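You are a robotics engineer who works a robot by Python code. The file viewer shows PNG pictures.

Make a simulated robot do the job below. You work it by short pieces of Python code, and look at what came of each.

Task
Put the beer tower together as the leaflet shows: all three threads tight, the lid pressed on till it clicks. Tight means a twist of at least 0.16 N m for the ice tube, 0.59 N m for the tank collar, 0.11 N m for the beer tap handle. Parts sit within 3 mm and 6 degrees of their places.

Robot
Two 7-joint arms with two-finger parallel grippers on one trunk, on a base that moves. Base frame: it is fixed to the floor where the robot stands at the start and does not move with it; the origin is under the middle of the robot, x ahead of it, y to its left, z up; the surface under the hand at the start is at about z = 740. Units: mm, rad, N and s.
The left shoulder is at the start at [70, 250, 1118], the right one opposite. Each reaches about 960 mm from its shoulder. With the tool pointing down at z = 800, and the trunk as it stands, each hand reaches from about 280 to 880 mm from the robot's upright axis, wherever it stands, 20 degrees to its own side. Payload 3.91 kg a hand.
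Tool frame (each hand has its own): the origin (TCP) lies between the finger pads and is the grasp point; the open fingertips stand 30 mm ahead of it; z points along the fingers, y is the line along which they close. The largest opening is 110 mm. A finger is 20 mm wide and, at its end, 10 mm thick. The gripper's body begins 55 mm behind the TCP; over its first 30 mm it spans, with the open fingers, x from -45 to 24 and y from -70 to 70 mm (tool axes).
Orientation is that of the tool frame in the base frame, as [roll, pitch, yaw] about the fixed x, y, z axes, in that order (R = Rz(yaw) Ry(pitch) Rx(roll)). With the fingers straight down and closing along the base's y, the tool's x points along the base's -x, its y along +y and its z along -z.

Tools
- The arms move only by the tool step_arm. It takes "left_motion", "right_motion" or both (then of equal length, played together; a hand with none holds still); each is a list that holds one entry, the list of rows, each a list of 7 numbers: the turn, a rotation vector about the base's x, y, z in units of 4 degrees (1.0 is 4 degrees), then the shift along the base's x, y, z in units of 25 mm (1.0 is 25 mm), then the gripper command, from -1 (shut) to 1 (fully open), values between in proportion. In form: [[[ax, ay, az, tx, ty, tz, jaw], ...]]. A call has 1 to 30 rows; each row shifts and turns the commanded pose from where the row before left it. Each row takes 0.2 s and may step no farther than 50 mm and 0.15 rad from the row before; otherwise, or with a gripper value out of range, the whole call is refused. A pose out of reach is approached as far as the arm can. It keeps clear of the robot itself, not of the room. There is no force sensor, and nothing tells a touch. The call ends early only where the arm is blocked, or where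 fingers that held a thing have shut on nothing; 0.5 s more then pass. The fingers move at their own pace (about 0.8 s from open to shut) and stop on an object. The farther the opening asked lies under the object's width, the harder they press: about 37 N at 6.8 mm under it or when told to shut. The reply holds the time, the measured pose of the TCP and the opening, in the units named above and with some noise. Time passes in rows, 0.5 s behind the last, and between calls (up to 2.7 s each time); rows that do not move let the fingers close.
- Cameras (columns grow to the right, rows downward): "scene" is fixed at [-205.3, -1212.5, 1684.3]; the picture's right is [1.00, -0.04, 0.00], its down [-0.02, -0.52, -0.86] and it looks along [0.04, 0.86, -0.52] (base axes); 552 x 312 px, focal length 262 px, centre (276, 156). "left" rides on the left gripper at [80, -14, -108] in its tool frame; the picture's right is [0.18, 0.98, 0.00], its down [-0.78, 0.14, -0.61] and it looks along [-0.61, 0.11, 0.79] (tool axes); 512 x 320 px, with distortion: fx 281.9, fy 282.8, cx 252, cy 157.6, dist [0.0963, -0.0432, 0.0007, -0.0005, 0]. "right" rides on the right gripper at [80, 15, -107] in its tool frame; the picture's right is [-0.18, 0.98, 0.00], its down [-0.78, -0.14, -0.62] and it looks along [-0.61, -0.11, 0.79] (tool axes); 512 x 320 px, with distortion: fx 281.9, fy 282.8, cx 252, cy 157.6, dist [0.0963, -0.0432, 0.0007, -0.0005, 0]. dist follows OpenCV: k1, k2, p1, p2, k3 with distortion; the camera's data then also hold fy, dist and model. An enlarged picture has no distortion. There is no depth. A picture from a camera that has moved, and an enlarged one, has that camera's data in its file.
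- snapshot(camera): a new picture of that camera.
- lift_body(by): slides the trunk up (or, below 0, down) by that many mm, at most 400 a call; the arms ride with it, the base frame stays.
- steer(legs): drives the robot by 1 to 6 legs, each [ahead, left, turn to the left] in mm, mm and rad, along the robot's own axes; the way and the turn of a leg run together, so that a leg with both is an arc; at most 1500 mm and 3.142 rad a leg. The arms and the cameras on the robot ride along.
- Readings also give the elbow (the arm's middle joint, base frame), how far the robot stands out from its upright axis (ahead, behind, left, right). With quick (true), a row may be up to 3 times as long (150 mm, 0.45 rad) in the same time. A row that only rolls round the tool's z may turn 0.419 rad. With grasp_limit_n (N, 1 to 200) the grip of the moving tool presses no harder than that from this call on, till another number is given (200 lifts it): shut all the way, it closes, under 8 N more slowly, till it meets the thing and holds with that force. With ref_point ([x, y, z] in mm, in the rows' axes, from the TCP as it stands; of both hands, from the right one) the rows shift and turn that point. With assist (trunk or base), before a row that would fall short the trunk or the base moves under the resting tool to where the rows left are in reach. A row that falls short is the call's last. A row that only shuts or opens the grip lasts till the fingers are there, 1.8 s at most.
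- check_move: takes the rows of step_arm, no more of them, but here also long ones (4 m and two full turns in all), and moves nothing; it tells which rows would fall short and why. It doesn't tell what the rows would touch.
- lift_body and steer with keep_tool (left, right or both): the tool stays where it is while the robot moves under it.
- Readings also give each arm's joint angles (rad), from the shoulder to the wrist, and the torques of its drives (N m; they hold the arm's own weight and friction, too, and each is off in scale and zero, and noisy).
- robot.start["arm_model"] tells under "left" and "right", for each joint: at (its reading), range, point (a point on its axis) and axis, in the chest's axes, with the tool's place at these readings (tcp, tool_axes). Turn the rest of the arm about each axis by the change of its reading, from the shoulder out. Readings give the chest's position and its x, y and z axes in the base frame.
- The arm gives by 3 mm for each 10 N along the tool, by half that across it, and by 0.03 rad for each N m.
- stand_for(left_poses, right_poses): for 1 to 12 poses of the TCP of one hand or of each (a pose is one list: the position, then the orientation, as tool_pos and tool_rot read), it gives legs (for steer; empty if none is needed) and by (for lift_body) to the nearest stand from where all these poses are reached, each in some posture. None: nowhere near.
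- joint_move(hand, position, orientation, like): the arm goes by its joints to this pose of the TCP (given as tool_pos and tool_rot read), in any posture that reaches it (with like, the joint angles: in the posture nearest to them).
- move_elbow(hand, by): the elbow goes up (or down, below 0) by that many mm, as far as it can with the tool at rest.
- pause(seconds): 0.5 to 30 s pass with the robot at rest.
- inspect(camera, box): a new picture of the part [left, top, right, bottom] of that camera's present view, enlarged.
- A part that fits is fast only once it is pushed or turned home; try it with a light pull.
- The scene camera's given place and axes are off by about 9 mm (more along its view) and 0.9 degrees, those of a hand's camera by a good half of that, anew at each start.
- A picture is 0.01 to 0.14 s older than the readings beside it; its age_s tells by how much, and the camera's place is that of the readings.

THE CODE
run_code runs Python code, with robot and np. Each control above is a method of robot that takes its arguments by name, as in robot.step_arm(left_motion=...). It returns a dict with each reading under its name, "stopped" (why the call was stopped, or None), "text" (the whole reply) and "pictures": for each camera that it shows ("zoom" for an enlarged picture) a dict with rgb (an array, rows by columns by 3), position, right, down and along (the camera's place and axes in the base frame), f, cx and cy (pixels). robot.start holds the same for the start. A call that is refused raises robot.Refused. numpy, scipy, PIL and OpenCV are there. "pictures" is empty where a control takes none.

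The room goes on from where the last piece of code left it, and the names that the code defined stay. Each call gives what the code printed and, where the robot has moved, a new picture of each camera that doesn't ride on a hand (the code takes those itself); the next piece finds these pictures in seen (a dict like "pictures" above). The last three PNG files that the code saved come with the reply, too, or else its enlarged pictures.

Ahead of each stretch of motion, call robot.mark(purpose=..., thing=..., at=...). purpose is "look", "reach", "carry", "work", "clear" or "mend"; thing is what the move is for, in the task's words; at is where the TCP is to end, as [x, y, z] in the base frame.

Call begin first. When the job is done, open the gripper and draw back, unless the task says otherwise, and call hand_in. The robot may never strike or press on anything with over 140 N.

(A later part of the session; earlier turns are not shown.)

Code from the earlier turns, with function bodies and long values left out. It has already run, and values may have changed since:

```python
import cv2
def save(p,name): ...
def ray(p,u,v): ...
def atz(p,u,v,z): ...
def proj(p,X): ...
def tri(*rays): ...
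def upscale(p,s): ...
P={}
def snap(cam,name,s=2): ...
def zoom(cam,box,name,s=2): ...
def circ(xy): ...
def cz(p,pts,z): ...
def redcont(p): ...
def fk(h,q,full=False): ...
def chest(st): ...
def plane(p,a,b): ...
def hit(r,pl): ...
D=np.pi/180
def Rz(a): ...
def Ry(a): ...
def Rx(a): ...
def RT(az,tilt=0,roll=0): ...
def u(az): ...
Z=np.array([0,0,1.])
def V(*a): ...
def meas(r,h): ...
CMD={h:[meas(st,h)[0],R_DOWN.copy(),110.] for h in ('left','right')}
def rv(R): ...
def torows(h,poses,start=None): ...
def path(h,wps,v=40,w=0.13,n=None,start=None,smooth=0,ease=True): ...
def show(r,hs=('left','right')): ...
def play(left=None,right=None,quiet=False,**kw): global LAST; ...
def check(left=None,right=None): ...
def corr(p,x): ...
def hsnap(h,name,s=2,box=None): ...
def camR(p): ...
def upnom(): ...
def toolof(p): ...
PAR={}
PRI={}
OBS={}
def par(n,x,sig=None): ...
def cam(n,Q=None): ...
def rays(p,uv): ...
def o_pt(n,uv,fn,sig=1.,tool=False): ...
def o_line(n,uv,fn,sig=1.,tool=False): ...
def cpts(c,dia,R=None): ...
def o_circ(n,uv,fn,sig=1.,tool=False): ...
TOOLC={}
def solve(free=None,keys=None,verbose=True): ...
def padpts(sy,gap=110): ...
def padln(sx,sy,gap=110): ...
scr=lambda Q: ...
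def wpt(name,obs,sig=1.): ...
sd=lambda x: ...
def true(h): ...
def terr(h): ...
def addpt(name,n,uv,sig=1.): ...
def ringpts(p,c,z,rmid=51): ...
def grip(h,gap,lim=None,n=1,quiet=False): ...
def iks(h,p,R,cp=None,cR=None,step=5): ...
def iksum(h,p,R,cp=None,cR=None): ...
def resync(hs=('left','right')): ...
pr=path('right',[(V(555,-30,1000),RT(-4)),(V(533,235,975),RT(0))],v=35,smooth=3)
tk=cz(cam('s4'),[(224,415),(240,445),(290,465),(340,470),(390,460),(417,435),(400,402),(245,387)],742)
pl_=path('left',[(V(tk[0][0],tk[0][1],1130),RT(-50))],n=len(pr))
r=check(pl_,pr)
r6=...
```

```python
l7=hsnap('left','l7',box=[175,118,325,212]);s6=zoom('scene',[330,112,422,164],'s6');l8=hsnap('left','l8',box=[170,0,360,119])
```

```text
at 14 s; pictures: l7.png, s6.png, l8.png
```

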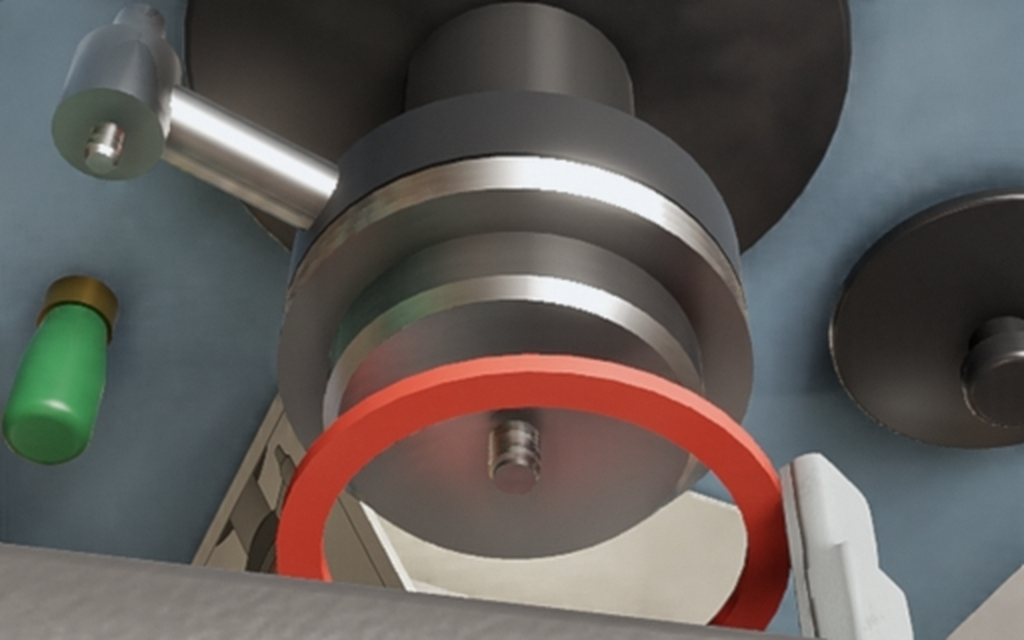

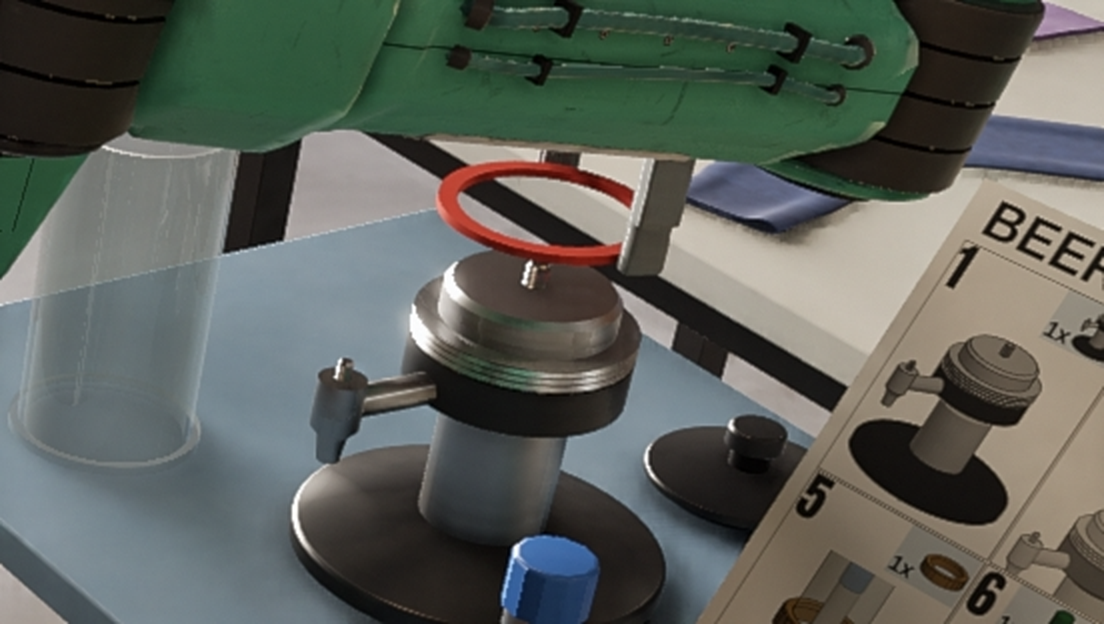

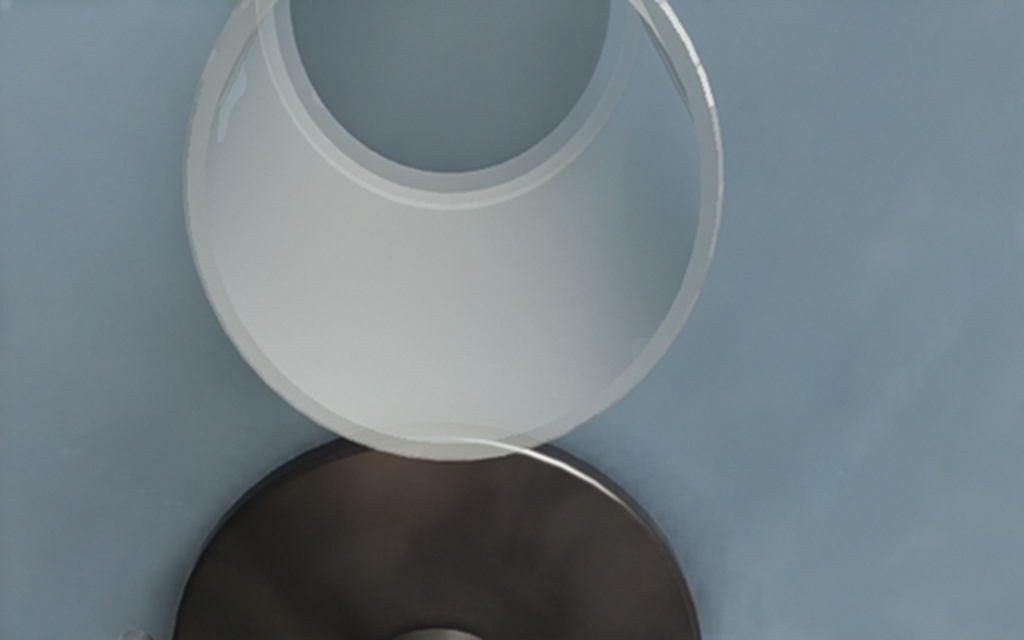

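```python
l9=hsnap('left','l9',box=[278,137,366,192]);l10=hsnap('left','l10',box=[112,142,208,202]);r7=hsnap('right','r7',box=[262,88,382,163])
```

```text
at 14 s; pictures: l9.png, l10.png, r7.png
```

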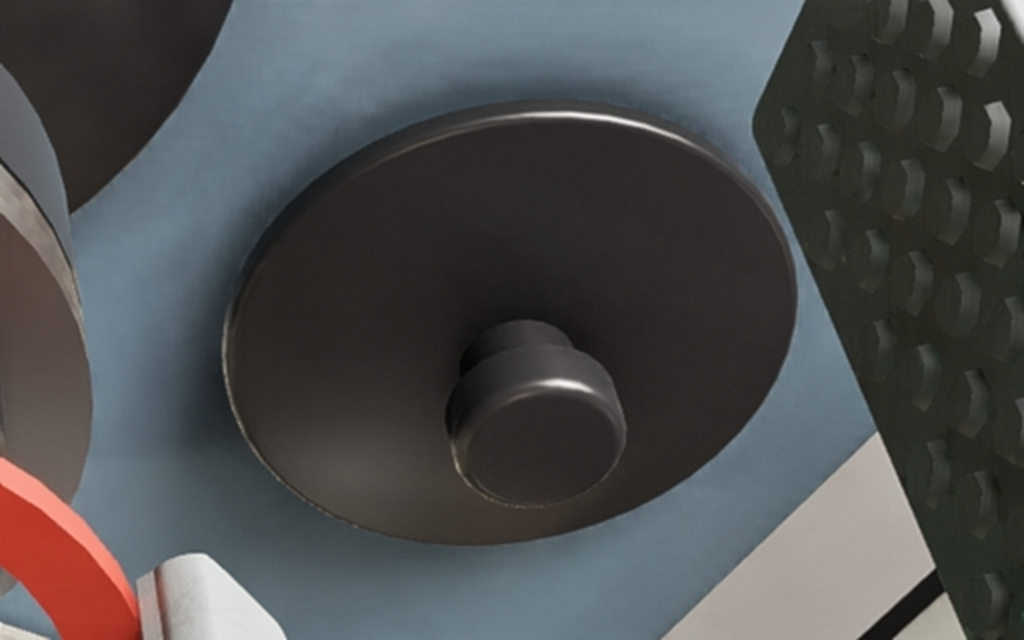

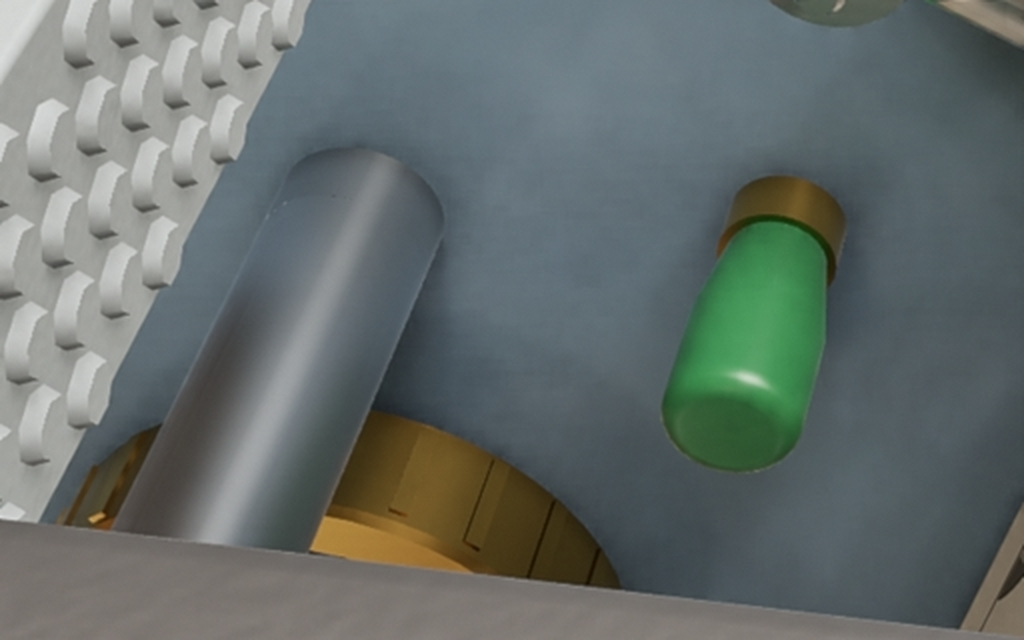

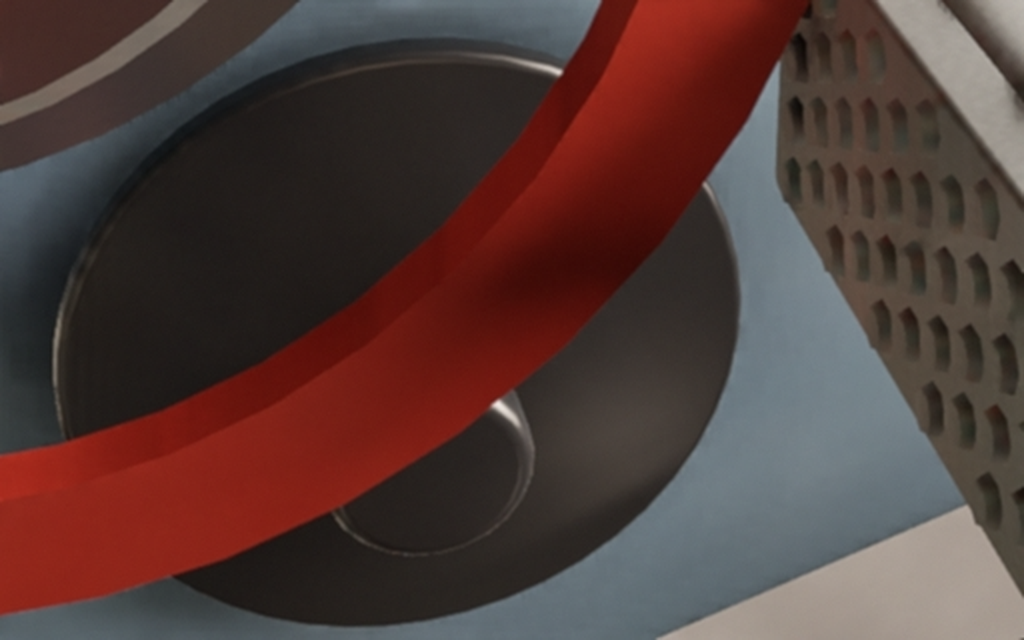

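```python
par('B',[507,235]);par('btop',[909,84]);par('bch',[906,90]);par('bfl',[890,122]);par('stud',[921,10]);par('foot',[748,200]);par('table',[740],[3])
def BC(k,b='B'): return lambda Q:(np.r_[Q[b],Q[k][0]],Q[k][1])
OBS['btop_r6']=o_circ('r6',[(207,3),(197,70),(206,150),(238,230),(290,289),(360,328),(440,342),(520,331),(590,292),(645,228),(678,150),(686,75),(672,3)],BC('btop'))
OBS['bch_r6']=o_circ('r6',[(183,70),(193,155),(228,234),(283,294),(357,335),(440,349),(523,338),(597,298),(657,232),(694,150),(703,75),(693,3)],BC('bch'))
OBS['bfl_r6']=o_circ('r6',[(163,165),(200,233),(260,300),(340,346),(440,364),(540,352),(630,305),(700,222),(742,125),(755,40)],BC('bfl'))
OBS['stud_r6']=o_circ('r6',[(412,148),(440,119),(470,148),(442,181),(420,171),(462,172),(420,128),(461,128)],BC('stud'))
OBS['btop_l7']=o_circ('l7',[(360,368),(420,321),(520,301),(600,318),(665,363),(680,492),(610,541),(515,559),(420,538),(360,500)],BC('btop'))
OBS['bch_l7']=o_circ('l7',[(324,410),(345,350),(420,294),(520,274),(610,293),(675,343),(702,385)],BC('bch'))
OBS['bfl_l7']=o_circ('l7',[(277,370),(295,305),(350,241),(430,199),(520,187),(620,204),(700,257),(745,335),(751,390)],BC('bfl'))
OBS['broot_l7']=o_circ('l7',[(370,283),(440,243),(520,231),(600,248),(665,292)],lambda Q:(np.r_[Q['B'],Q['bfl'][0]],Q['bch'][1]))
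OBS['stud_l7']=o_pt('l7',(516,477),lambda Q:np.r_[Q['B'],Q['stud'][0]])
OBS['bch_b']=o_circ('b',[(243,0),(260,60),(262,130),(240,190),(190,228),(120,243),(50,237),(0,217)],BC('bch'),1.5)
OBS['bfl_b']=o_circ('b',[(355,0),(368,70),(364,150),(342,205),(260,266),(190,276),(120,268),(60,250)],BC('bfl'),1.5)
OBS['stud_t']=o_pt('t',(547,404),lambda Q:np.r_[Q['B'],Q['stud'][0]],.6)
OBS['btop_t']=o_circ('t',[(450,398),(520,386),(600,402),(648,432)],BC('btop'),.6)
addpt('tcorner','l6',(1014,59),2)
OBS['tc']=lambda Q:(Q['tcorner'][2:]-Q['table'])/1.
# held gasket
par('gh',[26,0,25,0,0],[10,10,5,.03,.03])
def GH(i,dz):return lambda Q:(Q['gh'][:3]+Z*Q['gask'][5]*dz,Q['gask'][i],V(Q['gh'][3],Q['gh'][4],1))
def GHW(i,dz,n):
    def f(Q):
        c_,d_,nn=GH(i,dz)(Q);tp,tR=TOOLC[n];return tp+tR@c_,d_,tR@nn
    return f
tp,tR=toolof(r6);Gw=tp+tR@V(26,0,25);o,i=ringpts(r6,Gw,Gw[2])
mk=lambda p,q:np.array([p['rgb'][int(y)-2:int(y)+3,int(x)-2:int(x)+3,0].max()>120 for x,y in q])
OBS['gho']=o_circ('r6',o[(o[:,1]>80)&mk(r6,o)],GH(3,0),1,True)
OBS['ghi']=o_circ('r6',[(137,130),(160,255),(240,375),(350,445),(490,467),(620,441),(730,360),(795,230),(804,130)],GH(4,1),1,True)
OBS['ghi2']=o_circ('r6',[(125,130),(150,260),(232,385),(348,461),(490,485)],GH(4,0),1,True)
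OBS['gho_l']=o_circ('l7',[(277,555),(292,490),(350,425),(430,385),(525,371),(620,384),(700,423),(760,490)],GHW(3,0,'r6'),1.5)
OBS['ghob_l']=o_circ('l7',[(350,409),(430,369),(525,353),(620,367),(700,400),(755,447)],GHW(3,1,'r6'))
OBS['ghi_l']=o_circ('l7',[(323,550),(338,495),(385,448),(450,418),(530,406),(620,421),(690,458),(737,515)],GHW(4,0,'r6'))
OBS['gho_s']=o_circ('s6',[(440,185),(470,166),(520,160),(580,168),(630,186)],GHW(3,0,'r6'),.7)
OBS['ghob_s']=o_circ('s6',[(440,213),(470,240),(520,258),(580,266),(615,262)],GHW(3,1,'r6'),.7)
# lid
par('lid',[680,290]);par('lrim',[755,106]);par('knob',[785,30])
OBS['lid_l9']=o_circ('l9',[(222,360),(245,440),(300,498),(380,535),(480,546),(600,524),(700,468),(770,385),(797,300)],BC('lrim','lid'))
OBS['lid_r7']=o_circ('r7',[(53,370),(62,432),(180,581),(270,616),(370,626),(480,609),(600,550),(690,455),(737,340),(735,250)],BC('lrim','lid'))
OBS['lid_la']=o_circ('la',[(43,210),(58,305),(95,380),(145,435),(694,360),(678,445)],BC('lrim','lid'))
OBS['knob_l9']=o_circ('l9',[(448,445),(470,488),(530,508),(590,489),(626,435),(550,382),(490,396)],BC('knob','lid'))
OBS['knob_r7']=o_circ('r7',[(333,517),(365,547),(420,556),(480,539),(520,502),(535,455)],BC('knob','lid'))
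OBS['knob_s']=o_pt('s6',(758,429),lambda Q:np.r_[Q['lid'],Q['knob'][0]],.7)
# tank
par('T',[334,383]);par('ttop',[938,100]);par('tin',[93]);par('tfl',[742,112])
OBS['to_l']=o_circ('l8',[(240,3),(200,80),(184,180),(202,290),(265,385),(350,440),(450,461),(560,436),(650,367),(708,265),(724,170),(708,75),(668,3)],BC('ttop','T'))
OBS['ti_l']=o_circ('l8',[(205,180),(222,285),(280,372),(360,424),(550,419),(636,354),(688,260),(701,170)],lambda Q:(np.r_[Q['T'],Q['ttop'][0]],Q['tin'][0]),1.5)
OBS['tb_l']=o_circ('l8',[(290,5),(308,75),(365,146),(450,173),(535,147),(590,80),(609,5)],lambda Q:(np.r_[Q['T'],Q['table'][0]],Q['tin'][0]))
OBS['to_t']=o_circ('t',[(35,171),(100,181),(150,206),(167,232),(140,258),(80,268),(20,264)],BC('ttop','T'),.6)
OBS['tf_s']=o_circ('s4',[(224,415),(240,445),(290,465),(340,470),(390,460),(417,435)],BC('tfl','T'),.7);PRI['tfl']=(V(741,112),V(2,10))
# tap
par('tap',[410,235]);par('ttap',[852,28]);par('tstud',[862,7])
OBS['tap_l']=o_circ('l7',[(52,128),(68,97),(105,88),(145,103),(165,140),(150,170),(112,180),(72,165)],BC('ttap','tap'))
OBS['tst_l']=o_pt('l7',(99,160),lambda Q:np.r_[Q['tap'],Q['tstud'][0]])
OBS['tst_s']=o_pt('s4',(561,360),lambda Q:np.r_[Q['tap'],Q['tstud'][0]],.6)
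OBS['tap_s']=o_pt('s4',(559,378),lambda Q:np.r_[Q['tap'],Q['ttap'][0]],.6)
# tube, handle
par('U',[425,-15]);par('ud',[34]);par('utop',[898,38]);par('H',[487,50]);par('htop',[805,24]);par('hd',[20])
OBS['u_l']=o_line('l10',[(265,222),(116,520),(441,240),(312,545)],lambda Q:(np.r_[Q['U'],0],Z,Q['ud'][0]/2))
OBS['u_s']=o_line('s5',[(322,185),(279,375),(396,205),(351,392)],lambda Q:(np.r_[Q['U'],0],Z,Q['ud'][0]/2),.7)
OBS['ub_l']=o_circ('l10',[(305,157),(350,147),(400,163),(435,193)],lambda Q:(np.r_[Q['U'],Q['table'][0]],Q['ud'][0]))
OBS['ut_s']=o_circ('s5',[(331,121),(345,106),(372,102),(403,111),(419,130),(405,143),(378,144),(347,136)],BC('utop','U'),.7)
OBS['hb_l']=o_circ('l10',[(738,192),(760,178),(790,176),(825,190),(845,218)],lambda Q:(np.r_[Q['H'],Q['table'][0]],Q['hd'][0]))
OBS['ht_l']=o_circ('l10',[(662,412),(680,453),(735,472),(785,455),(806,415),(750,372),(695,375)],BC('htop','H'),1.5)
OBS['ht_s']=o_pt('s5',(410,207),lambda Q:np.r_[Q['H'],Q['htop'][0]],1)
solve()
```

```text
code12:79: RuntimeWarning: invalid value encountered in sqrt
  PAR.update(un(f.x));sd=np.sqrt(np.diag(np.linalg.pinv(f.jac.T@f.jac)))
left [-0.37 -0.09  0.51 -1.83 -1.13  0.21] +- [0.03 0.04 0.04 0.16 0.37 0.48]
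right [ 0.08  0.73  0.26 -2.82  5.95  5.94] +- [0.04 0.03 0.05 0.11 0.37 0.48]
scene [-1.    0.62  0.06  5.87  6.11  2.9 ] +- [0.16 0.14 0.16 4.44 5.31 4.04]
pad [ 9.64 29.59] +- [0.07 0.56]
screw [ 22.61  24.98  45.51 -62.82] +- [0.46 0.23 0.38 0.68]
cr1 [ 565.29 -309.28  744.  ] +- [0.36 0.3  1.36]
cr2 [ 601.22 -297.02  744.06] +- [0.51 0.23 1.2 ]
cr3 [ 573.08 -366.55  749.49] +- [0.45 0.69 1.41]
cr4 [ 629.38 -348.59  748.69] +- [0.7  0.52 1.26]
cr5 [ 588.89 -225.97  749.05] +- [0.42 0.33 1.06]
gask [ 581.37 -296.23  753.63  112.06   93.04    4.08] +- [0.22 0.11 0.67 0.24 0.18 0.2 ]
tcorner [637.11 663.19 737.11] +- [0.9  0.78 1.39]
B [506.87 231.28] +- [0.2  0.12]
btop [906.53  84.54] +- [0.7  0.26]
bch [902.4   92.08] +- [0.68 0.22]
bfl [886.59 116.76] +- [0.67 0.25]
stud [919.66   9.77] +- [0.77 0.16]
foot [880.31 187.93] +- [nan nan]
table [737.39] +- [1.17]
gh [26.48 -0.46 24.27 -0.01  0.  ] +- [0.26 0.15 0.64 0.   0.  ]
lid [683.1  290.21] +- [0.71 0.21]
lrim [751.36 109.81] +- [1.   0.46]
knob [781.6   32.16] +- [1.   0.45]
T [335.31 381.11] +- [0.27 0.24]
ttop [936.83 101.48] +- [0.92 0.38]
tin [93.18] +- [0.41]
tfl [741.09 112.7 ] +- [1.22 1.91]
tap [398.76 200.17] +- [0.39 0.52]
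ttap [871.09  25.77] +- [0.96 0.42]
tstud [881.36 141.15] +- [1. 0.]
U [427.53 -11.03] +- [0.5 1. ]
ud [33.89] +- [0.57]
utop [893.85  38.35] +- [1.31 1.37]
H [488.11  56.03] +- [0.71 0.96]
htop [799.46  27.98] +- [1.26 0.96]
hd [25.18] +- [1.48]
{'padfa': 1.1, 'padfb': 1.0, 'padla': 0.3, 'padlb': 0.7, 'pl0': 1.3, 'pl1': 0.8, 'pl2': 5.7, 'pl3': 0.1, 'pl4': 3.2, 'pl5': 2.3, 'pl6': 0.4, 'pl7': 2.0, 'pl8': 0.4, 'pl9': 0.3, 'scL': 0.7, 'scR': 1.0, 'cr1g': 1.6, 'cr1g2': 1.9, 'cr2g': 0.1, 'cr2g2': 0.6, 'cr3g': 0.6, 'cr3g2': 1.1, 'cr4g': 0.1, 'cr4g2': 0.1, 'cr5g': 1.0, 'cr5g2': 0.5, 'cr5s': 0.1, 'go2': 0.7, 'gi2': 0.6, 'gi2b': 1.6, 'go': 0.5, 'gob': 0.3, 'gi': 0.6, 'gib': 0.7, 'tcornerL1': 0.6, 'tcornert': 0.2, 'cr1g3': 0.6, 'cr2g3': 0.6, 'cr3g3': 0.9, 'cr4g3': 0.1, 'cr5g3': 0.7, 'go3': 1.2, 'gi3b': 2.5, 'btop_r6': 1.5, 'bch_r6': 1.7, 'bfl_r6': 1.5, 'stud_r6': 0.8, 'btop_l7': 1.0, 'bch_l7': 1.0, 'bfl_l7': 1.3, 'broot_l7': 0.8, 'stud_l7': 0.9, 'bch_b': 0.4, 'bfl_b': 0.3, 'stud_t': 1.9, 'btop_t': 0.6, 'tcornerl6': 1.1, 'tc': 0.3, 'gho': 0.4, 'ghi': 2.6, 'ghi2': 0.4, 'gho_l': 1.7, 'ghob_l': 1.3, 'ghi_l': 0.9, 'gho_s': 0.2, 'ghob_s': 0.6, 'lid_l9': 0.4, 'lid_r7': 0.6, 'lid_la': 0.9, 'knob_l9': 0.7, 'knob_r7': 0.3, 'knob_s': 0.8, 'to_l': 0.6, 'ti_l': 0.5, 'tb_l': 0.9, 'to_t': 0.5, 'tf_s': 0.7, 'tap_l': 0.2, 'tst_l': 0.5, 'tst_s': 0.4, 'tap_s': 0.3, 'u_l': 0.3, 'u_s': 0.7, 'ub_l': 0.2, 'ut_s': 0.5, 'hb_l': 0.2, 'ht_l': 0.5, 'ht_s': 1.0}
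at 14 s; pictures: none, as the robot has not moved
```

```python
del PAR['foot'];PRI['tstud']=(V(881,7),V(50,1))
B=V(*PAR['B'],0)
tg=B+V(26.5,.46,936)
robot.mark(purpose='carry',thing='gasket',at=(B+V(26.5,.46,917)).tolist())
play(right=path('right',[(tg,)],v=16));e,er=terr('right')
r8=hsnap('right','r8',box=[100,0,410,194]);l11=hsnap('left','l11',box=[175,118,325,212])
tp,tR=toolof(r8);print(tp+tR@PAR['gh'][:3]-B)
```

```text
right pos [534.2 232.5 935.3] err [ 0.83  0.76 -0.7 ] roterr [ 0.09 -0.17 -0.26] gap 104.4 
   q [ 1.27 -0.27 -1.64  1.06 -1.84  1.44 -1.78] tau [26.84 -4.65  5.32  4.49 -0.53 -0.11 -0.16] elb [432.9, -124.8, 1182.6]
right true [533.5  232.07 937.17] err [0.13 0.33 1.17] rot [ 0.09 -0.17 -0.25]
[  0.22   0.48 912.82]
at 16 s; pictures: scene, r8.png, l11.png
```

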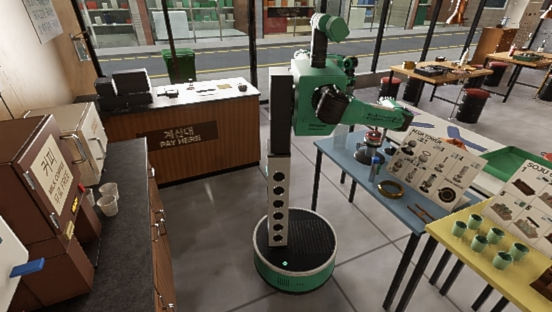

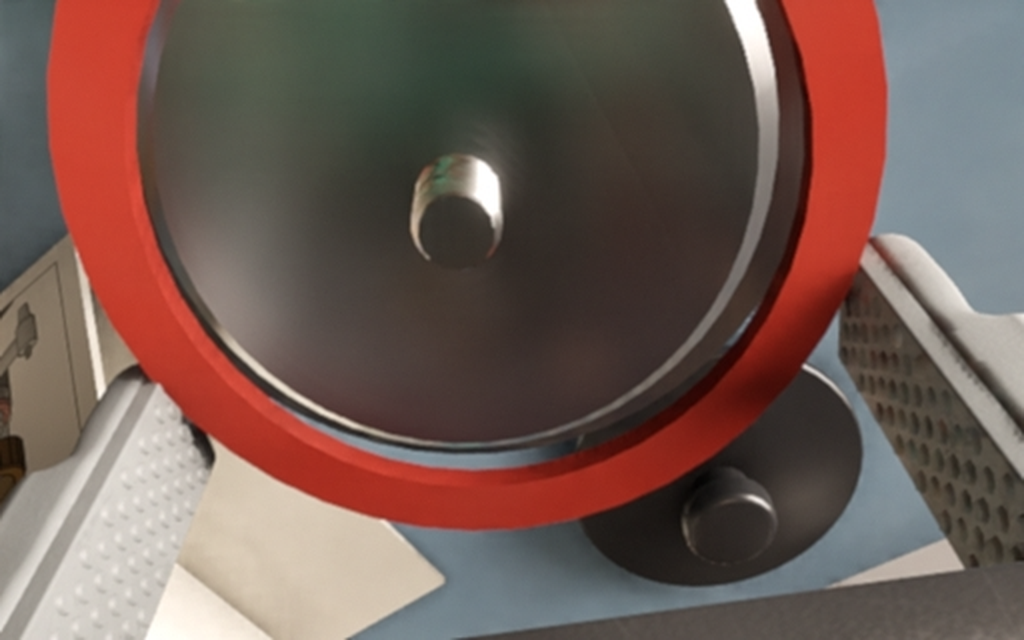

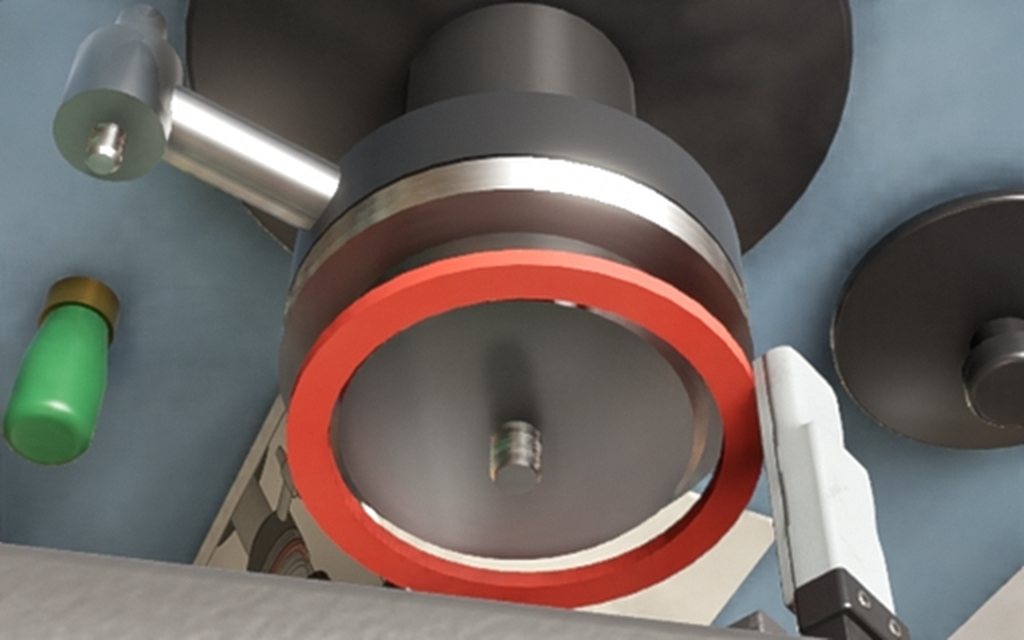

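```python
POSEID={}
def pid(p):
    k=(p['hand'],)+tuple(np.round(p['position'],1))+tuple(p['along'])
    if k not in POSEID:
        POSEID[k]='dp%d'%len(POSEID);par(POSEID[k],np.zeros(6),[.08]*3+[.7]*3)
    return POSEID[k]
def cam(n,Q=None,rel=False):
    Q=Q or PAR;p=P[n] if isinstance(n,str) else n;x=Q[p.get('hand','scene')];R=camR(p);q=dict(p);pos=np.array(p['position'],float)
    if 'pid' in p:
        d=Q[p['pid']];pos=pos+d[3:];R=cv2.Rodrigues(d[:3]*D)[0]@R
    q['position']=pos+R@x[3:];R2=R@cv2.Rodrigues(x[:3]*D)[0]
    q['right'],q['down'],q['along']=R2.T;return q
CURQ=[None]
class TC(dict):
    def __getitem__(s,n):
        tp,tR=dict.__getitem__(s,n);p=P[n];d=(CURQ[0] or PAR)[p['pid']];dR=cv2.Rodrigues(d[:3]*D)[0]
        return p['position']+d[3:]+dR@(tp-p['position']),dR@tR
TOOLC=TC()
class Spy(dict):
    def __getitem__(s,k): s.used.add(k);return dict.__getitem__(s,k)
def solve(show=(),free=None,keys=None,thr=1.6):
    upnom()
    for n,p in P.items():
        if 'hand' in p: TOOLC[n]=toolof(p);p['pid']=pid(p)
    keys=keys or list(OBS);dep={}
    for k in keys:
        Q=Spy(PAR);Q.used=set();CURQ[0]=Q;OBS[k](Q);dep[k]=Q.used
    used=set().union(*dep.values());free=[n for n in (free or PAR) if n in used];ix=dict(zip(free,np.cumsum([0]+[len(PAR[n]) for n in free])));N=sum(len(PAR[n]) for n in free)
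    CURQ[0]=None
    for it in range(12):
        H=np.eye(N)*1e-5;gv=np.zeros(N)
        for k in keys:
            r0=OBS[k](PAR);J=np.zeros((len(r0),N))
            for n in dep[k]:
                if n in ix:
                    for j in range(len(PAR[n])):
                        PAR[n][j]+=1e-4;J[:,ix[n]+j]=(OBS[k](PAR)-r0)/1e-4;PAR[n][j]-=1e-4
            w=1/np.sqrt(1+(r0/2)**2) if it>2 else np.ones(len(r0));H+=J.T@(J*w[:,None]);gv+=J.T@(r0*w)
        for n in free:
            if n in PRI:
                i=np.arange(len(PAR[n]))+ix[n];H[i,i]+=1/PRI[n][1]**2;gv[i]+=(PAR[n]-PRI[n][0])/PRI[n][1]**2
        dx=-np.linalg.solve(H,gv)
        for n in free: PAR[n]=PAR[n]+dx[ix[n]:ix[n]+len(PAR[n])]
        if it>3 and abs(dx).max()<.02:break
    sd=np.sqrt(np.diag(np.linalg.inv(H)))
    for n in free:
        if n in show: print(n,PAR[n],'+-',sd[ix[n]:ix[n]+len(PAR[n])])
    rs={k:round(float(np.sqrt(np.mean(OBS[k](PAR)**2))),1) for k in keys};print({k:v for k,v in rs.items() if v>thr})
for k in PAR:PAR[k]=PAR[k].copy()
OBS['btop_r8']=o_circ('r8',[(166,20),(153,120),(170,240),(220,330),(295,396),(380,432),(470,443),(560,426),(640,381),(705,311),(747,220),(757,120),(745,50),(724,3)],BC('btop'))
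OBS['bch_r8']=o_circ('r8',[(652,390),(720,318),(766,220),(779,120),(770,50),(751,3)],BC('bch'))
OBS['stud_r8']=o_circ('r8',[(420,231),(456,193),(494,231),(458,269),(431,258),(483,258),(431,205),(483,205)],BC('stud'))
OBS['gho_l11']=o_circ('l11',[(287,450),(305,382),(360,319),(440,279),(525,265),(610,277),(690,318),(745,382)],GHW(3,0,'r8'),1.5)
OBS['ghi_l11']=o_circ('l11',[(329,435),(345,385),(395,336),(460,308),(528,299),(600,310),(665,347),(710,400),(723,440)],GHW(4,0,'r8'))
OBS['ghib_l11']=o_circ('l11',[(380,523),(450,561),(525,573),(600,558),(670,519)],GHW(4,1,'r8'))
OBS['bfl_l11']=o_circ('l11',[(279,370),(297,305),(352,242),(432,200),(522,188),(622,205),(702,258),(746,335)],BC('bfl'))
OBS['btop_l11']=o_circ('l11',[(681,493),(611,542),(516,560),(421,539),(361,500),(691,420),(670,370),(340,430)],BC('btop'))
OBS['stud_l11']=o_pt('l11',(517.5,478),lambda Q:np.r_[Q['B'],Q['stud'][0]])
OBS['knob_r8']=o_circ('r8',[(683,525),(697,554),(728,565),(762,551),(778,520)],BC('knob','lid'))
solve(['left','right','B','btop','bch','bfl','gask','gh','table','U','utop','T','tin','ttop'])
tp,tR=TOOLC['r8'];B=V(*PAR['B'],0);off=tp+tR@PAR['gh'][:3]-B;print(off,{k:PAR[k] for k in POSEID.values()})
```

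```text
left [-0.31 -0.22  0.52 -1.57 -0.72  0.52] +- [0.08 0.08 0.06 0.23 0.41 0.47]
right [-0.14  0.53  0.41 -2.38  5.31  6.03] +- [0.08 0.07 0.06 0.19 0.4  0.47]
gask [ 580.91 -296.18  755.3   111.22   92.43    4.2 ] +- [0.54 0.52 0.91 0.31 0.25 0.17]
B [506.41 231.26] +- [0.46 0.45]
btop [907.92  83.5 ] +- [0.78 0.26]
bch [904.18  90.94] +- [0.78 0.26]
bfl [887.96 115.61] +- [0.78 0.29]
table [738.34] +- [1.25]
gh [26.18 -0.55 23.17  0.    0.01] +- [0.25 0.15 0.66 0.   0.  ]
T [335.84 380.52] +- [0.48 0.46]
ttop [937.84 101.5 ] +- [0.98 0.4 ]
tin [93.16] +- [0.41]
U [427.59 -11.98] +- [0.72 1.14]
utop [894.84  38.32] +- [1.34 1.32]
{'pl2': 5.6, 'pl4': 3.4, 'pl5': 2.4, 'pl7': 2.8, 'cr1g': 1.7, 'gi3b': 2.5, 'bch_r6': 1.7, 'ghi': 2.4, 'bch_r8': 1.7, 'ghib_l11': 1.9, 'knob_r8': 1.7}
[  1.33   1.57 912.19] {'dp0': array([-0.03,  0.02, -0.02, -0.21, -0.43,  0.09]), 'dp1': array([ 0.02,  0.02,  0.02,  0.01, -0.13, -0.43]), 'dp2': array([-0.01, -0.  , -0.02, -0.21,  0.43, -0.15]), 'dp3': array([-0.03,  0.05, -0.01, -0.44, -0.25, -0.04]), 'dp4': array([-0.  , -0.01,  0.  ,  0.13, -0.26,  0.56]), 'dp5': array([0., 0., 0., 0., 0., 0.]), 'dp6': array([0., 0., 0., 0., 0., 0.]), 'dp7': array([ 0.07, -0.02, -0.04, -0.09, -0.35, -0.67]), 'dp8': array([-0.01,  0.  ,  0.04,  0.65, -0.08,  1.15]), 'dp9': array([ 0.11, -0.02,  0.02,  0.31,  0.88, -1.44]), 'dp10': array([-0.04, -0.06,  0.  , -0.2 ,  0.2 ,  1.02])}
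at 16 s; pictures: none, as the robot has not moved
```

```python
p0=CMD['right'][0]
play(right=path('right',[(p0+V(-1.5,-1.9,-3),),(p0+V(-1.5,-1.9,-18.3),)],v=5));terr('right')
r9=hsnap('right','r9',box=[100,0,410,194]);l12=hsnap('left','l12',box=[175,118,325,212])
```

```text
right pos [531.7 231.5 919.5] err [-0.17  1.66  1.8 ] roterr [-0.03 -0.17 -0.26] gap 104.4 
   q [ 1.25 -0.27 -1.66  1.04 -1.85  1.41 -1.79] tau [23.31 -4.96  4.02  3.51 -0.41 -0.26 -0.23] elb [432.8, -123.8, 1173.8]
right true [532.59 230.6  918.7 ] err [0.72 0.76 1.  ] rot [-0.07 -0.21 -0.22]
at 17 s; pictures: scene, r9.png, l12.png
```

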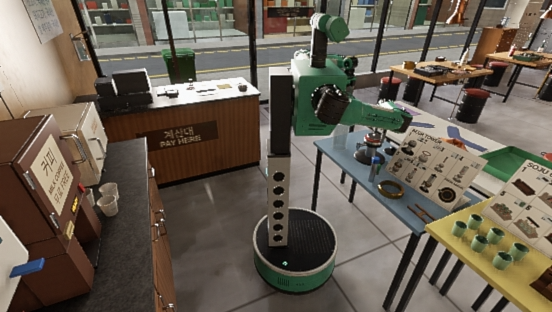

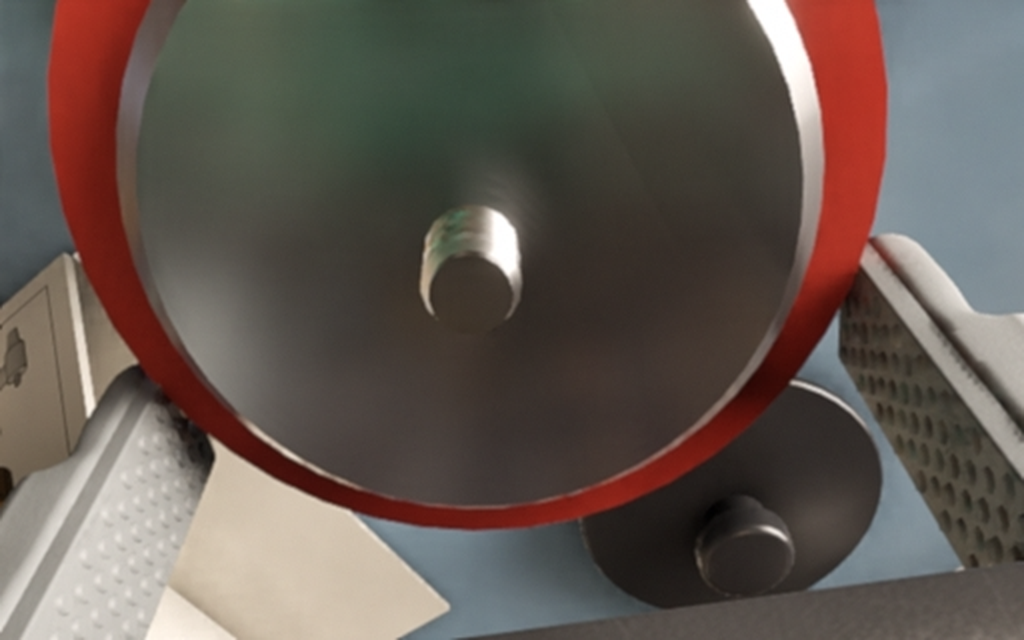

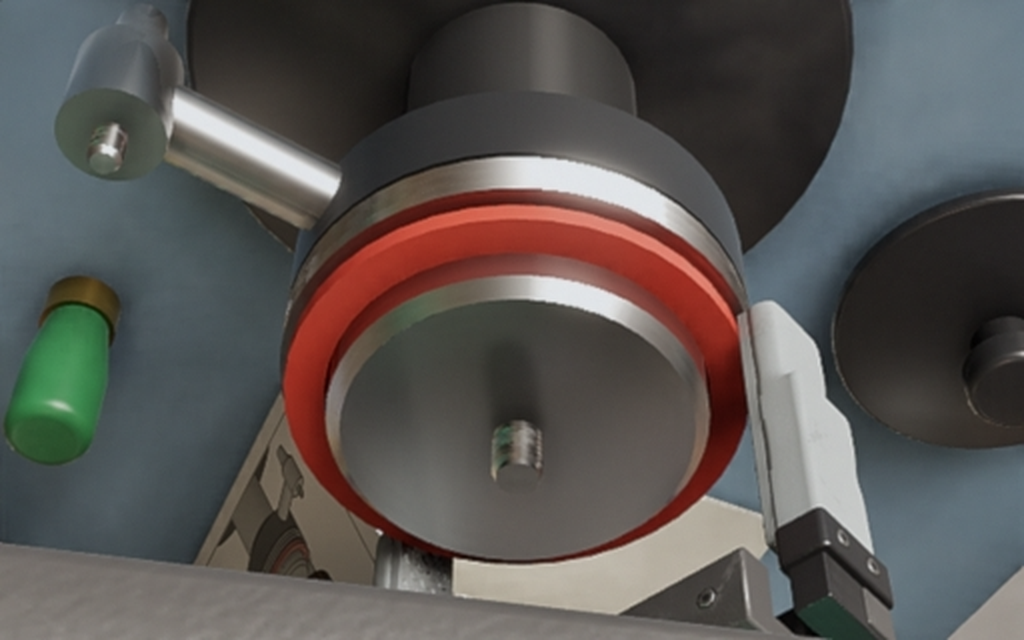

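```python
def ok(r): return not any('short' in k for k in r)
robot.mark(purpose='clear',thing='gasket',at=[532,230,975])
grip('right',110,quiet=True)
U=V(*PAR['U'],0);p0=CMD['right'][0]
pr=path('right',[(p0+V(2,0,62),),(U+V(15,40,975),RT(48),90),(U+Z*940,RT(55),75)],smooth=.8)
if ok(check(right=pr)):
    robot.mark(purpose='reach',thing='ice tube',at=(U+Z*876).tolist())
    play(right=pr);terr('right')
    r10=hsnap('right','r10',box=[100,0,410,194]);l13=hsnap('left','l13',box=[175,118,325,212]);r11=hsnap('right','r11')
```

```text
every row is in reach
right pos [428.3 -11.5 939.5] err [ 0.71  0.48 -0.5 ] roterr [0.12 0.17 0.04] gap 77.1 
   q [ 1.32  0.37 -1.78  1.97 -1.9   1.4  -2.45] tau [24.14 -1.5   6.13  4.98 -0.48 -0.04 -0.1 ] elb [437.2, -378.6, 1204.7]
right true [428.25 -10.57 939.2 ] err [ 0.66  1.41 -0.8 ] rot [0.06 0.24 0.06]
at 21 s; pictures: scene, r10.png, l13.png, r11.png
```

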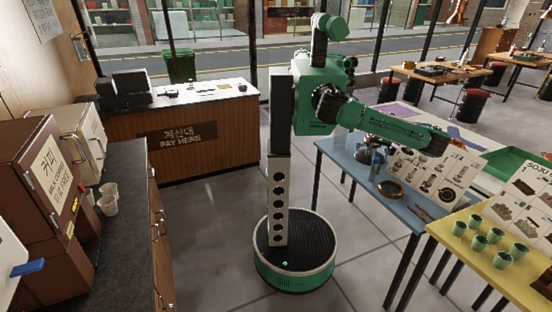

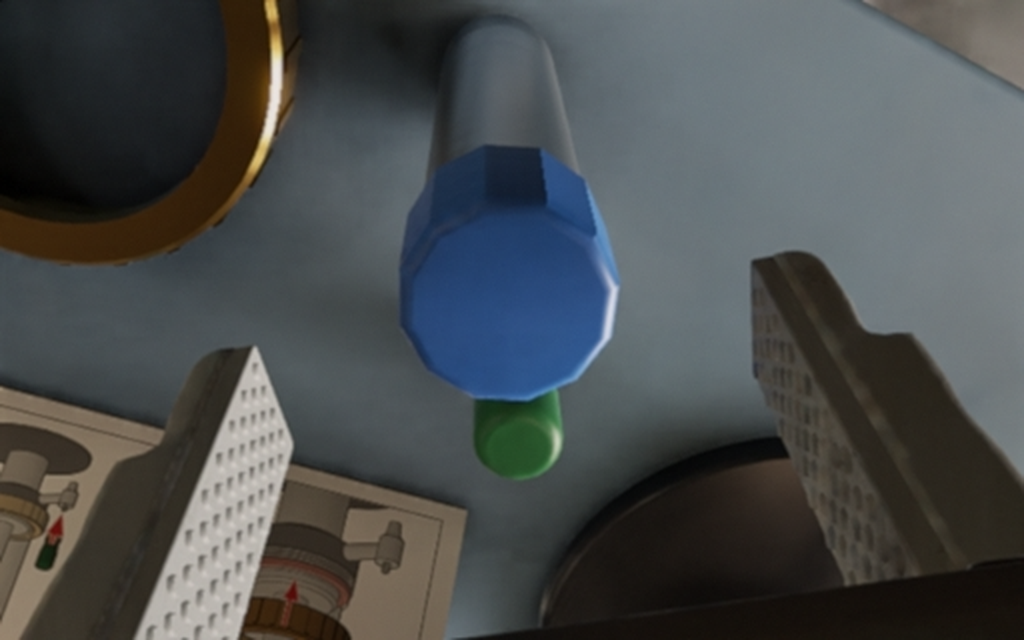

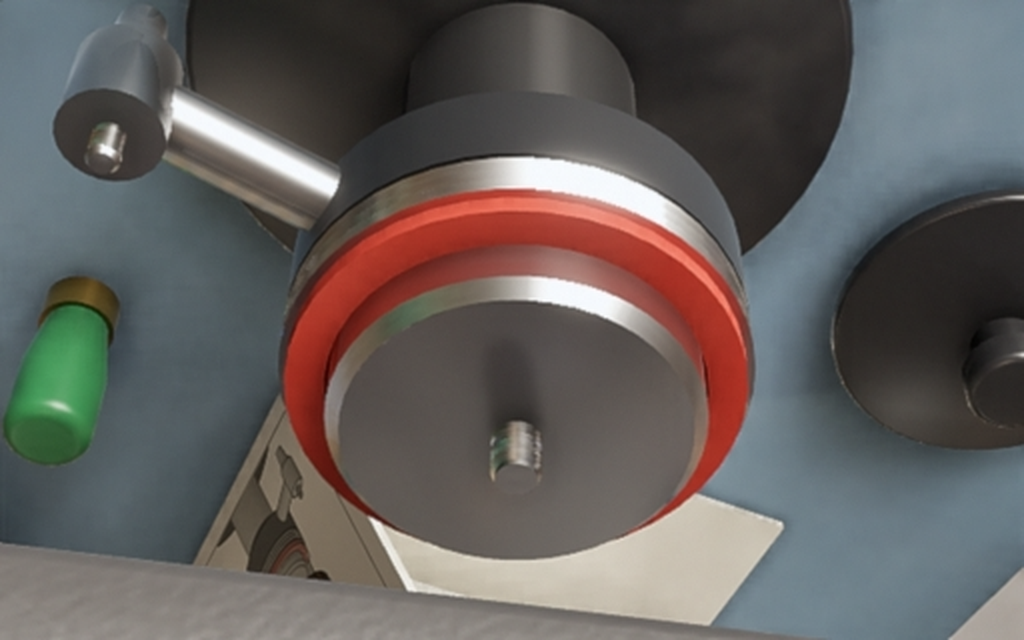

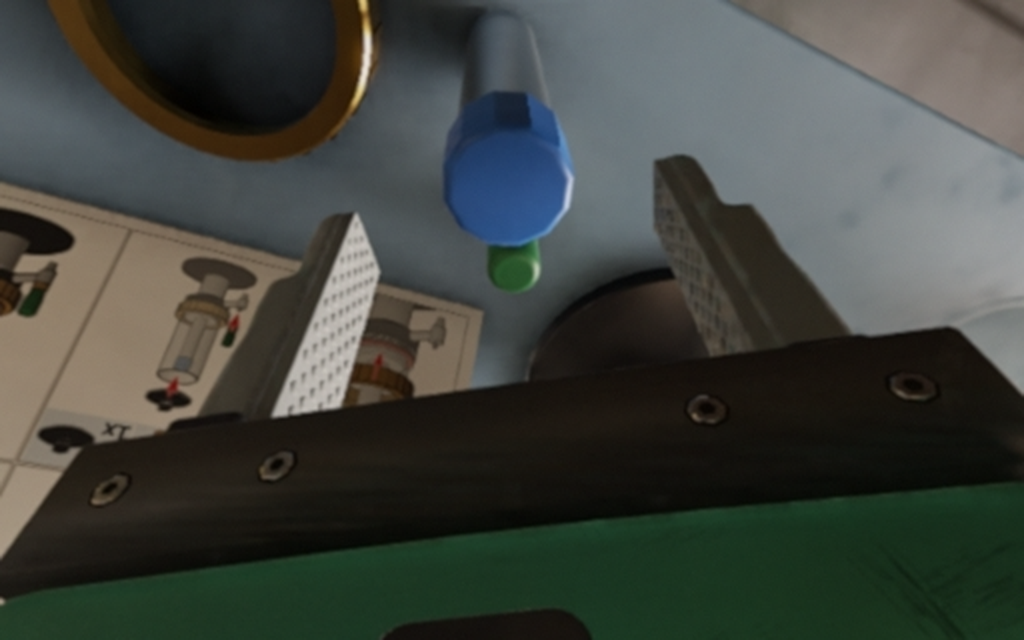

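```python
OBS['u_r10']=o_line('r10',[(441,75),(427,175),(554,65),(578,168)],lambda Q:(np.r_[Q['U'],0],Z,Q['ud'][0]/2),1.5)
OBS['ub_r10']=o_circ('r10',[(463,28),(497,15),(530,26)],lambda Q:(np.r_[Q['U'],Q['table'][0]],Q['ud'][0]),2)
vt=[(400,324),(425,369),(470,397),(526,400),(577,380),(611,338),(620,288),(597,237),(402,272)]
par('ucap',[893,40]);OBS['ut_r10']=o_circ('r10',vt,BC('ucap','U'));OBS['ucap']=lambda Q:(Q['ucap'][:1]-Q['utop'][:1]+1.5)/1
OBS['ht_r10']=o_circ('r10',[(475,445),(487,468),(520,480),(550,468),(564,437)],BC('htop','H'),1.5)
solve(['left','right','B','btop','table','U','utop','ucap','H','htop','ud'])
U=V(*PAR['U'],0)
print([round(float(np.arctan2(*(atz(cam('r10'),*q,PAR['ucap'][0])-U)[1::-1])/D%30),1) for q in vt], TOOLC['r10'][0]-CMD['right'][0])
r12=hsnap('right','r12',box=[20,0,200,112])
```

```text
left [-0.27 -0.23  0.54 -1.62 -0.3   0.81] +- [0.08 0.07 0.06 0.22 0.41 0.47]
right [-0.14  0.51  0.42 -2.35  5.39  5.96] +- [0.08 0.07 0.06 0.18 0.4  0.47]
B [506.24 231.32] +- [0.43 0.41]
btop [908.06  83.43] +- [0.77 0.26]
table [738.52] +- [1.07]
U [427.33 -11.54] +- [0.54 0.64]
ud [33.89] +- [0.36]
utop [895.39  38.27] +- [1.1  1.32]
H [487.45  55.86] +- [0.61 0.63]
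htop [800.86  27.47] +- [0.98 0.5 ]
ucap [894.29  38.11] +- [1.07 0.3 ]
{'pl2': 5.6, 'pl4': 3.5, 'pl5': 2.4, 'pl7': 2.8, 'cr1g': 1.7, 'gi3b': 2.5, 'bch_r6': 1.7, 'ghi': 2.3, 'bch_r8': 1.7, 'ghib_l11': 2.0, 'knob_r8': 1.7}
[24.0, 23.4, 23.3, 24.7, 25.5, 26.2, 24.7, 25.1, 24.9] [ 1.26  1.05 -0.56]
at 21 s; pictures: r12.png
```

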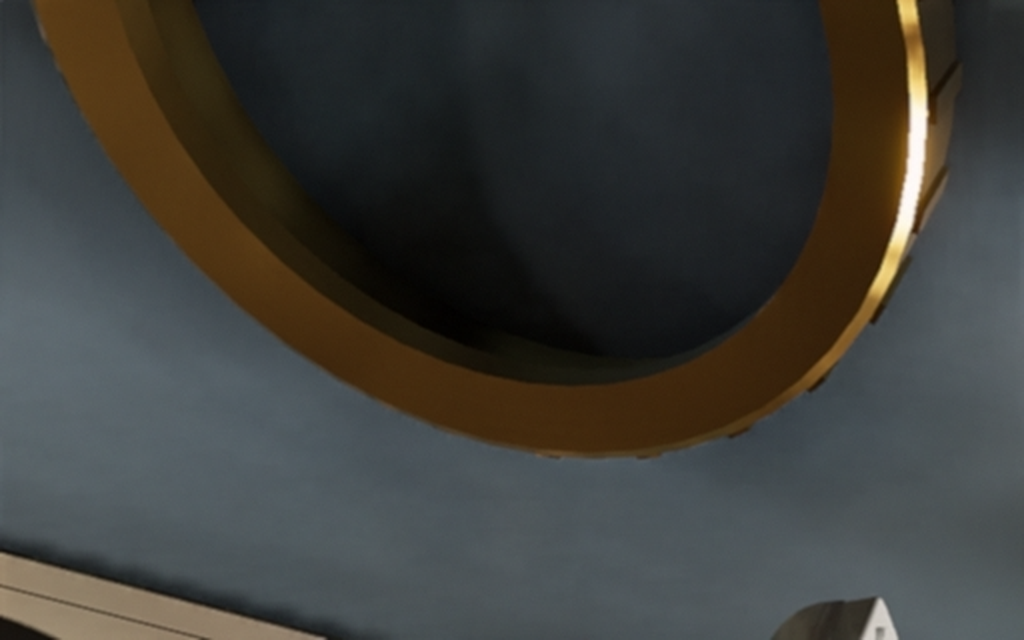

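```python
par('C',[500,-112]);par('ctop',[766,104]);par('cout',[765,132]);par('cbin',[120])
OBS['ci_r']=o_circ('r12',[(120,3),(155,80),(210,185),(290,272),(390,340),(490,377),(590,386),(690,362),(765,305),(815,220),(833,110),(821,3)],BC('ctop','C'))
OBS['co_r']=o_circ('r12',[(38,15),(90,125),(170,240),(270,333),(380,401),(490,446),(600,459),(700,446),(790,403),(860,330),(908,240),(928,130),(920,10)],BC('cout','C'))
OBS['cc']=lambda Q:(Q['cout'][:1]-Q['ctop'][:1]+1.2)/.5
OBS['ci_s']=o_circ('s5',[(441,440),(460,414),(520,403),(590,420),(650,456),(680,498),(660,532),(600,544),(530,530),(470,495)],BC('ctop','C'),.6)
OBS['ci_g']=o_circ('g',[(893,3),(930,27),(980,43),(1020,47)],BC('ctop','C'),2)
OBS['co_g']=o_circ('g',[(812,3),(850,43),(900,77),(960,102),(1020,113)],BC('cout','C'),2)
OBS['cb_l']=o_circ('l10',[(150,430),(380,412),(450,435),(520,472),(580,525)],lambda Q:(np.r_[Q['C'],Q['table'][0]],Q['cout'][1]),1.5)
OBS['cb_s']=o_circ('s5',[(400,525),(430,563),(480,596),(540,615),(600,619),(660,606)],lambda Q:(np.r_[Q['C'],Q['table'][0]],Q['cout'][1]),1)
OBS['cbi_r']=o_circ('r12',[(195,5),(235,100),(300,193),(580,352),(640,357)],lambda Q:(np.r_[Q['C'],Q['table'][0]],Q['cbin'][0]),2)
solve(['table','C','ctop','cout','cbin','U','utop'])
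U=V(*PAR['U'],0);tg=U+V(-.7,-.7,877)
robot.mark(purpose='reach',thing='ice tube',at=tg.tolist())
play(right=path('right',[(tg,RT(69.6),56)],v=20));terr('right')
r13=hsnap('right','r13',box=[100,0,410,194])
grip('right',0,16);terr('right')
r14=hsnap('right','r14',box=[100,0,410,194])
```

```text
table [737.61] +- [0.93]
U [427.71 -12.57] +- [0.48 0.55]
utop [895.66  38.3 ] +- [1.02 1.31]
C [ 501.02 -114.7 ] +- [0.57 0.56]
ctop [768.83 104.43] +- [1.08 0.45]
cout [766.98 132.25] +- [1.14 0.55]
cbin [118.2] +- [1.15]
{'pl2': 5.6, 'pl4': 3.5, 'pl5': 2.4, 'pl7': 2.8, 'cr1g': 1.8, 'gi3b': 2.5, 'bch_r6': 1.7, 'ghi': 2.3, 'gho_l': 1.7, 'bch_r8': 1.7, 'ghib_l11': 2.0, 'knob_r8': 1.7}
right pos [428.  -13.3 875.1] err [ 0.99 -0.03 -1.9 ] roterr [-0.06  0.18 -0.12] gap 55.7 
   q [ 1.26  0.35 -1.87  1.89 -1.99  1.29 -2.71] tau [23.9  -0.62  5.73  6.33 -0.45 -0.2  -0.2 ] elb [430.5, -368.2, 1176.4]
right true [428.66 -13.17 875.09] err [ 1.66  0.1  -1.91] rot [-0.19  0.1  -0.06]
right pos [428.  -13.6 876. ] err [ 0.99 -0.33 -1.  ] roterr [ 0.01  0.03 -0.12] gap 38.0 
   q [ 1.26  0.35 -1.87  1.89 -1.99  1.29 -2.71] tau [23.95 -0.94  5.52  6.14 -0.52 -0.17 -0.16] elb [431.1, -368.0, 1179.8]
right true [427.25 -12.75 875.21] err [ 0.24  0.52 -1.79] rot [-0.05  0.04 -0.12]
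at 24 s; pictures: scene, r13.png, r14.png
```

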